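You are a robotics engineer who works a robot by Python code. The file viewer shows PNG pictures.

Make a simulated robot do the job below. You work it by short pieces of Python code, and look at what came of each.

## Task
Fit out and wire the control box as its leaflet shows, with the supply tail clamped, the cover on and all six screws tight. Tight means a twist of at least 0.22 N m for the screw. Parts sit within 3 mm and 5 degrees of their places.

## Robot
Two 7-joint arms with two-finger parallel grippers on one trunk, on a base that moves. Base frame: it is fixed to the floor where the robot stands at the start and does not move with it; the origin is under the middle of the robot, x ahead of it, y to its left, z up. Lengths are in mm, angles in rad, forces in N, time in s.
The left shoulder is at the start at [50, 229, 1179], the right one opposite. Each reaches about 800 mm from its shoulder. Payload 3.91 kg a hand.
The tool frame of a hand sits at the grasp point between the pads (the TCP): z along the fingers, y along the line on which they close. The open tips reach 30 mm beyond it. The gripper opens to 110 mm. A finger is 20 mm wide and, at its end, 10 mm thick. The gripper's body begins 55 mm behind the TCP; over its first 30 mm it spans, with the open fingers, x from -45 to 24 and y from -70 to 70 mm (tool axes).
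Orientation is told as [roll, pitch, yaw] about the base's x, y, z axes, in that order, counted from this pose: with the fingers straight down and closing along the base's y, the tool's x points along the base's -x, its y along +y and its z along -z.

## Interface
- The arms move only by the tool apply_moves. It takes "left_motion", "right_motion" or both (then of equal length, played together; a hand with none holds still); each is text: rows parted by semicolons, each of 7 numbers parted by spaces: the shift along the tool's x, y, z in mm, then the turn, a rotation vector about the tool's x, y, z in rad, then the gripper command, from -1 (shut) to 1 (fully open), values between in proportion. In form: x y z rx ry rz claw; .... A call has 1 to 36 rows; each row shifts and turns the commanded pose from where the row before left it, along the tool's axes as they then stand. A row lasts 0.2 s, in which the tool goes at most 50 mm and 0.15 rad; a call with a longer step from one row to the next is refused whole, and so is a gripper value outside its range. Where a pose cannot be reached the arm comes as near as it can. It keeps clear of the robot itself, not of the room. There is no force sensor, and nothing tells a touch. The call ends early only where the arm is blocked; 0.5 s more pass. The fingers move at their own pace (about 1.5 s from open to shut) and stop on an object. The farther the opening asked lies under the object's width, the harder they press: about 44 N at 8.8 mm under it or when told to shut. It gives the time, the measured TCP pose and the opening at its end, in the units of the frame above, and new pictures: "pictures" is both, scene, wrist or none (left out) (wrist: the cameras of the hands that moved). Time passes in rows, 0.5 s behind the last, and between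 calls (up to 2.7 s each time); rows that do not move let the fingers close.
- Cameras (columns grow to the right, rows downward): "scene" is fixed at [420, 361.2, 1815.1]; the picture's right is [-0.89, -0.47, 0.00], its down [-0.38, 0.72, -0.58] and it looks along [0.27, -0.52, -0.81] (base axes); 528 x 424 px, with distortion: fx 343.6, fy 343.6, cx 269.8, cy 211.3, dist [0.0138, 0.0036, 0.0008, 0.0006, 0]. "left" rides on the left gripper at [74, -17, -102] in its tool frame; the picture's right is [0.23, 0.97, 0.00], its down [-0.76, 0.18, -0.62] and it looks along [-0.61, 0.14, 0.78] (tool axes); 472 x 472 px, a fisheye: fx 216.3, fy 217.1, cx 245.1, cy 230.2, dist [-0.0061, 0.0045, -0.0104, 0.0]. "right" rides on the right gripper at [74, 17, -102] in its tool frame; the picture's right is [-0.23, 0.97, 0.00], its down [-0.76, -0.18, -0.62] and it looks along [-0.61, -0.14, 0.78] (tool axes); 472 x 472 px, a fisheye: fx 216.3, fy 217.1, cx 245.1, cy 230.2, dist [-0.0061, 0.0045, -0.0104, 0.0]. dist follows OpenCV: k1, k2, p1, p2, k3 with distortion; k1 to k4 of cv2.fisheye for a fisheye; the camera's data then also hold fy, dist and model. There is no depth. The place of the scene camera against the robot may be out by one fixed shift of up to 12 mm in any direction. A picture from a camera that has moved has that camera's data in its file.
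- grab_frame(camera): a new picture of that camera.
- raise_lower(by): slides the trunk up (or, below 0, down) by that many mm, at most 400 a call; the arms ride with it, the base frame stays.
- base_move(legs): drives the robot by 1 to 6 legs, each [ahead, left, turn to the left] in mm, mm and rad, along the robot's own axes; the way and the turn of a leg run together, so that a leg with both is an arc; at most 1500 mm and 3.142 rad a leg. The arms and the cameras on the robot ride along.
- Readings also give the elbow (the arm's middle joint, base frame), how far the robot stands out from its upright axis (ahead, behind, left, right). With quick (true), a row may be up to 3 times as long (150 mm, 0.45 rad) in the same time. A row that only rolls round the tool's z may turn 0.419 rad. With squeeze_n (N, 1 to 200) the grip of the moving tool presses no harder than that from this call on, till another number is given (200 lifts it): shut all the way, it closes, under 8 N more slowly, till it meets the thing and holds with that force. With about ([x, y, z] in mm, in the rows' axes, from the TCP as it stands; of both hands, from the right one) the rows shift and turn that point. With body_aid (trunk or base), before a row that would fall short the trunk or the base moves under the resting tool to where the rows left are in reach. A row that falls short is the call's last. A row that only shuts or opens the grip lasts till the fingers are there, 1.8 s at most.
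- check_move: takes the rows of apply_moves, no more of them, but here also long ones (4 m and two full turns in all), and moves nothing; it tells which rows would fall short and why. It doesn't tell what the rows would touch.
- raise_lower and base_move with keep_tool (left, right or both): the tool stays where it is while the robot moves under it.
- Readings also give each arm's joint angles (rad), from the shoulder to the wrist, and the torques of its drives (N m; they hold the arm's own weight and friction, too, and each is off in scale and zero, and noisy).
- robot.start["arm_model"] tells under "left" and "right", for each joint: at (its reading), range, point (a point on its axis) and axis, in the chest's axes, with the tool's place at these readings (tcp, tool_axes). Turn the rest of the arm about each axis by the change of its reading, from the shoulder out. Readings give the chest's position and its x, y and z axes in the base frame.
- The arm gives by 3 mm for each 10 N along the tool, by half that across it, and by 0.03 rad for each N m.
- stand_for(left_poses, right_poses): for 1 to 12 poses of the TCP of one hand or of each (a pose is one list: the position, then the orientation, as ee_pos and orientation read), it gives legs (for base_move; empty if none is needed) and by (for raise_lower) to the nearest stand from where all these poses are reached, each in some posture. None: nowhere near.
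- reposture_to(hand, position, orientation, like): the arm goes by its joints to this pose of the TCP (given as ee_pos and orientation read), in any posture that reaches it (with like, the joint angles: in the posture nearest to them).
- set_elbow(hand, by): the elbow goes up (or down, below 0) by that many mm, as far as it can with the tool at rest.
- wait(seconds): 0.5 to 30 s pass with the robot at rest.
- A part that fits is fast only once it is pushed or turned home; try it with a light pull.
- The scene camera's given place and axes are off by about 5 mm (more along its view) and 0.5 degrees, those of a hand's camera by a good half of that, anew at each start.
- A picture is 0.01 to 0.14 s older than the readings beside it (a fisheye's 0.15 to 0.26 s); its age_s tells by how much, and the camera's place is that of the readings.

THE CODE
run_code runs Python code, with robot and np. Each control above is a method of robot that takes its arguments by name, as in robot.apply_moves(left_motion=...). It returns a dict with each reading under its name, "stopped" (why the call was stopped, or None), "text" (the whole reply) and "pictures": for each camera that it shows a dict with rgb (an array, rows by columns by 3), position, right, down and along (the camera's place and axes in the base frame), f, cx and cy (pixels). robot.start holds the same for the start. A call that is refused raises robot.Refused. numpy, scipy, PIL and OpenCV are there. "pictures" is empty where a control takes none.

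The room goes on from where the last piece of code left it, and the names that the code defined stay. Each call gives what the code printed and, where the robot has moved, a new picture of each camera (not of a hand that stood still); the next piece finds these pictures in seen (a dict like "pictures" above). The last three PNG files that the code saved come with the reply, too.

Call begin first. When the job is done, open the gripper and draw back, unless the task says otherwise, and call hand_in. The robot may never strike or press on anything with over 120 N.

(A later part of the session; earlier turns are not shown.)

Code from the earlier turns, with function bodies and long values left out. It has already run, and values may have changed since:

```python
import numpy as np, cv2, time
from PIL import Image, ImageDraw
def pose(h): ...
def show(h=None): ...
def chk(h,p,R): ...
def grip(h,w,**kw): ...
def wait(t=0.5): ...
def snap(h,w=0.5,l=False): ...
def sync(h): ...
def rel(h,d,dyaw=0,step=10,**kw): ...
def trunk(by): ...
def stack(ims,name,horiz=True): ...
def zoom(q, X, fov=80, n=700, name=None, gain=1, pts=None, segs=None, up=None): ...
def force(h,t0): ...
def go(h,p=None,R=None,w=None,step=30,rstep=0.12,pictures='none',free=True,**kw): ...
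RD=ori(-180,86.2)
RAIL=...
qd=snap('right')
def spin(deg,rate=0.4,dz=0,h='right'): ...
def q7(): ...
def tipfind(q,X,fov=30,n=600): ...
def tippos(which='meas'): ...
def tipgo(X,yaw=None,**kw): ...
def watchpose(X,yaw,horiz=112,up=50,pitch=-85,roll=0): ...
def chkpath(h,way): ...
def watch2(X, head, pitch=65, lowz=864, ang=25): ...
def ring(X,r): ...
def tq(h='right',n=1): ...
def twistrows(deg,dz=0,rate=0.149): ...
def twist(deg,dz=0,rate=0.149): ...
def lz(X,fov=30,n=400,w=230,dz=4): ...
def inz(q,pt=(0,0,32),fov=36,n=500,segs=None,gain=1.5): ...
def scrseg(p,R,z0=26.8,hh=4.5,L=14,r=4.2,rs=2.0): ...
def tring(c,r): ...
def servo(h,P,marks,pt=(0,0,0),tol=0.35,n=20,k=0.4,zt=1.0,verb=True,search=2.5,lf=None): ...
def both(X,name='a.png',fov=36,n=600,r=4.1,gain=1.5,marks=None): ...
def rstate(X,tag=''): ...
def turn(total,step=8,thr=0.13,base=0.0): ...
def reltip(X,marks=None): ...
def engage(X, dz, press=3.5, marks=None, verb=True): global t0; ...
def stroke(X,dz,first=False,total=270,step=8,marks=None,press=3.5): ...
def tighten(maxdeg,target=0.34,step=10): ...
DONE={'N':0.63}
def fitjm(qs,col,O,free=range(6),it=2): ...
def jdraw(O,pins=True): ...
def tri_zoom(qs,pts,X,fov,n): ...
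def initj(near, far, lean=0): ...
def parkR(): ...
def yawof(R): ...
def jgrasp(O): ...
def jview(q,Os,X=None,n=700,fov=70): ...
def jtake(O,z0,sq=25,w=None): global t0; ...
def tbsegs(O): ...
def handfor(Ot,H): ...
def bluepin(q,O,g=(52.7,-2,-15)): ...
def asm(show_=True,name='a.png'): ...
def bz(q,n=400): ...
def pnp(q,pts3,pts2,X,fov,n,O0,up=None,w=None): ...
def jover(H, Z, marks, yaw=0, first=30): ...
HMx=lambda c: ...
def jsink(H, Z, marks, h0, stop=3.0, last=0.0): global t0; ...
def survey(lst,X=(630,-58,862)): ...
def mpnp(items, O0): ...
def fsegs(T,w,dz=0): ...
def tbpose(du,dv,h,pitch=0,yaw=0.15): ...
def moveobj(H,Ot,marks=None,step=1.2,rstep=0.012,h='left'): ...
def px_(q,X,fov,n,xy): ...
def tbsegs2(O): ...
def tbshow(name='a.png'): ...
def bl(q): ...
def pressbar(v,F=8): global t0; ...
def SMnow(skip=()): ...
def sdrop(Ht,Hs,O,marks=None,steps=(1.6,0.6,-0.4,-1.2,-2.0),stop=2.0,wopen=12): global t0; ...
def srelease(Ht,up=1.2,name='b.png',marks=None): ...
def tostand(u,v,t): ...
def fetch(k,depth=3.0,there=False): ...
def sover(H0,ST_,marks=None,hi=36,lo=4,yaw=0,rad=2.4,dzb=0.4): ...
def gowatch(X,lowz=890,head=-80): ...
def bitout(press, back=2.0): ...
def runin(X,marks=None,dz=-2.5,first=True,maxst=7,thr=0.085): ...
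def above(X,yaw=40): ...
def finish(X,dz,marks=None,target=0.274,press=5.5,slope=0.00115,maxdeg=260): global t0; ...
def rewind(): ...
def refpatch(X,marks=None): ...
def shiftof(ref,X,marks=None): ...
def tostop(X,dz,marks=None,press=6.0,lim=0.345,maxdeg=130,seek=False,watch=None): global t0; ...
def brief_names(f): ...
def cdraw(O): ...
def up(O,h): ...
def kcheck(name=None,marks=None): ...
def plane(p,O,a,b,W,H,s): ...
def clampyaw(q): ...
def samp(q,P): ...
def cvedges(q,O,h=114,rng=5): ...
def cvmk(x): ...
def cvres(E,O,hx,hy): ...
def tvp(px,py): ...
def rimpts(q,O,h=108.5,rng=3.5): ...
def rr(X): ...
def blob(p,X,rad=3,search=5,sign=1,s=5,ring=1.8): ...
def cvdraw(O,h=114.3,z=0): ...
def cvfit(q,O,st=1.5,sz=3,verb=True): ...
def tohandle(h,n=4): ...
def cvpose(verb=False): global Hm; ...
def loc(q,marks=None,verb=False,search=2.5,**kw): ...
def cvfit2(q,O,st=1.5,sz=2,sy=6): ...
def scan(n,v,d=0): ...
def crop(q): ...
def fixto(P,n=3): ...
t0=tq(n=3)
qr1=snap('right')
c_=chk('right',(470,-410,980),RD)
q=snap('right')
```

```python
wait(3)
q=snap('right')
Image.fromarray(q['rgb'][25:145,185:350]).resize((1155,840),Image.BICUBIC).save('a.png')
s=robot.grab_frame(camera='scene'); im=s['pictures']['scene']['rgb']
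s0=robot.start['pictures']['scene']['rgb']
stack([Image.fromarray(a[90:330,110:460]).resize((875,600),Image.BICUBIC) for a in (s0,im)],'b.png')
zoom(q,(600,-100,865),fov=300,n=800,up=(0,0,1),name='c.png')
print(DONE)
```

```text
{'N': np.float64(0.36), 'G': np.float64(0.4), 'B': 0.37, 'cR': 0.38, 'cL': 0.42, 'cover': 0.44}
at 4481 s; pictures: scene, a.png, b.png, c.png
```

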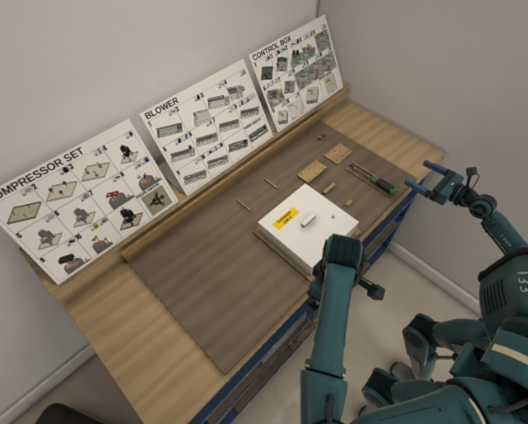

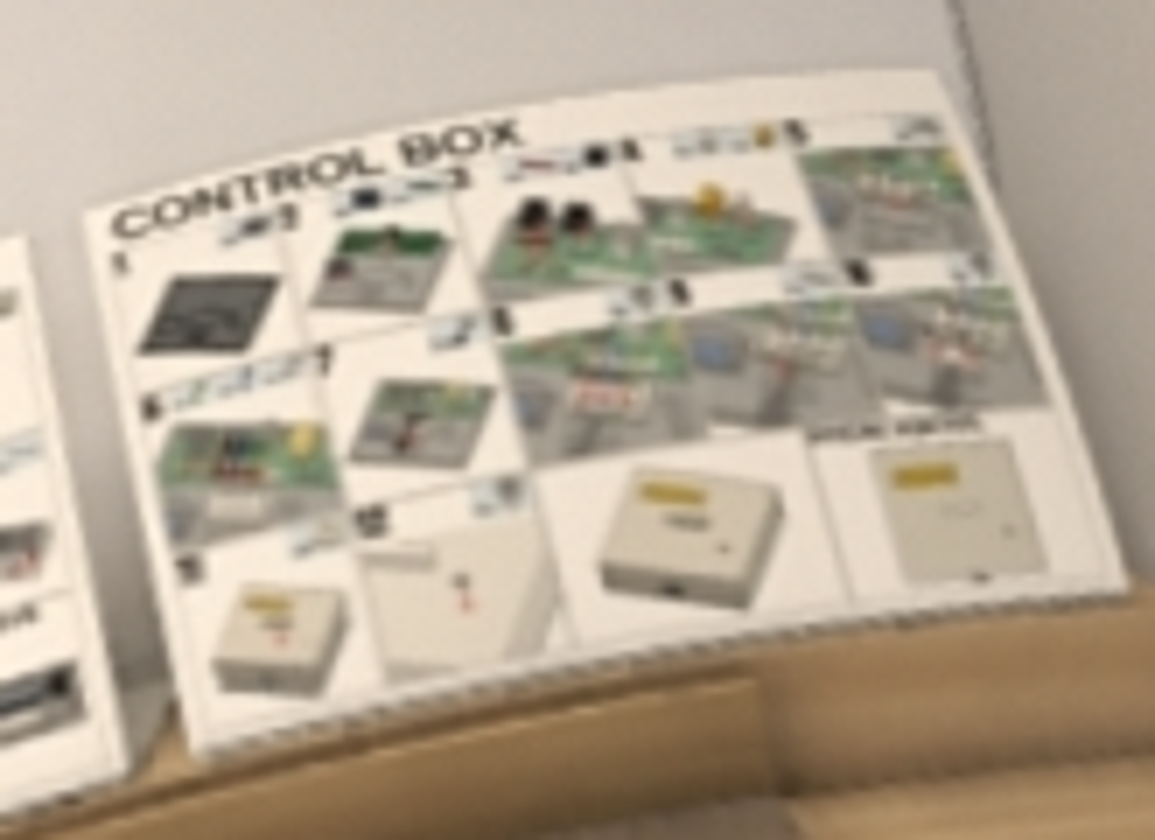

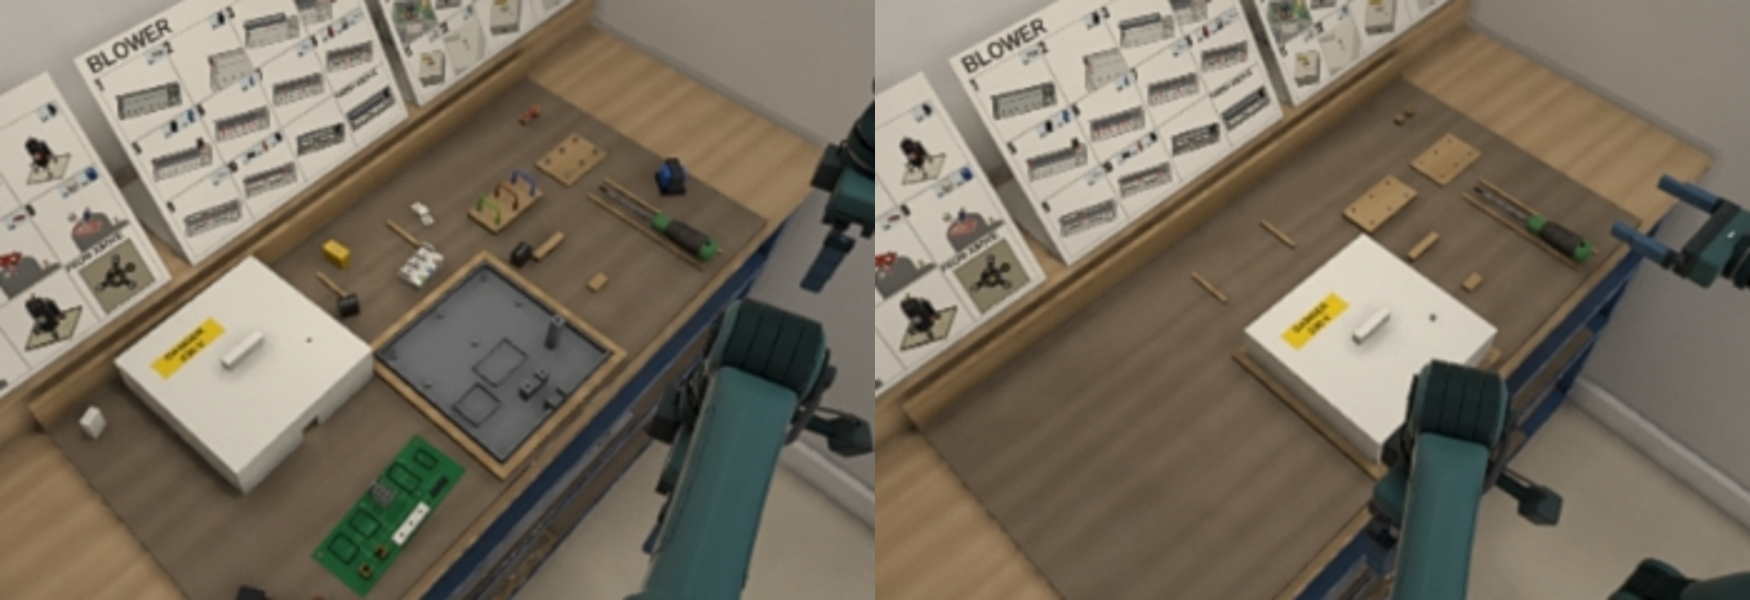

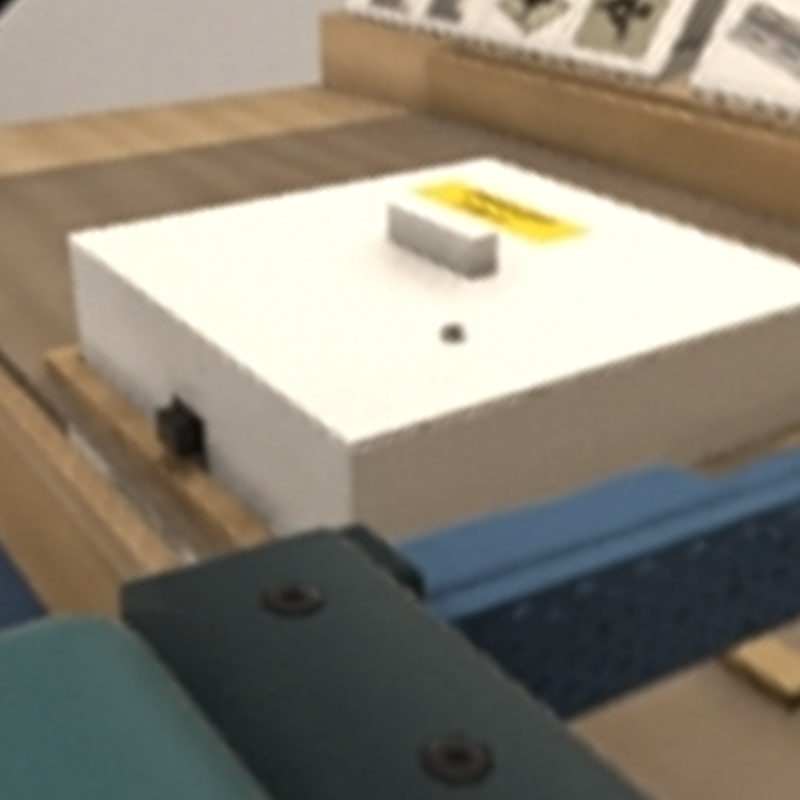

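Request:
hand_in()

```text
Handed in.
```

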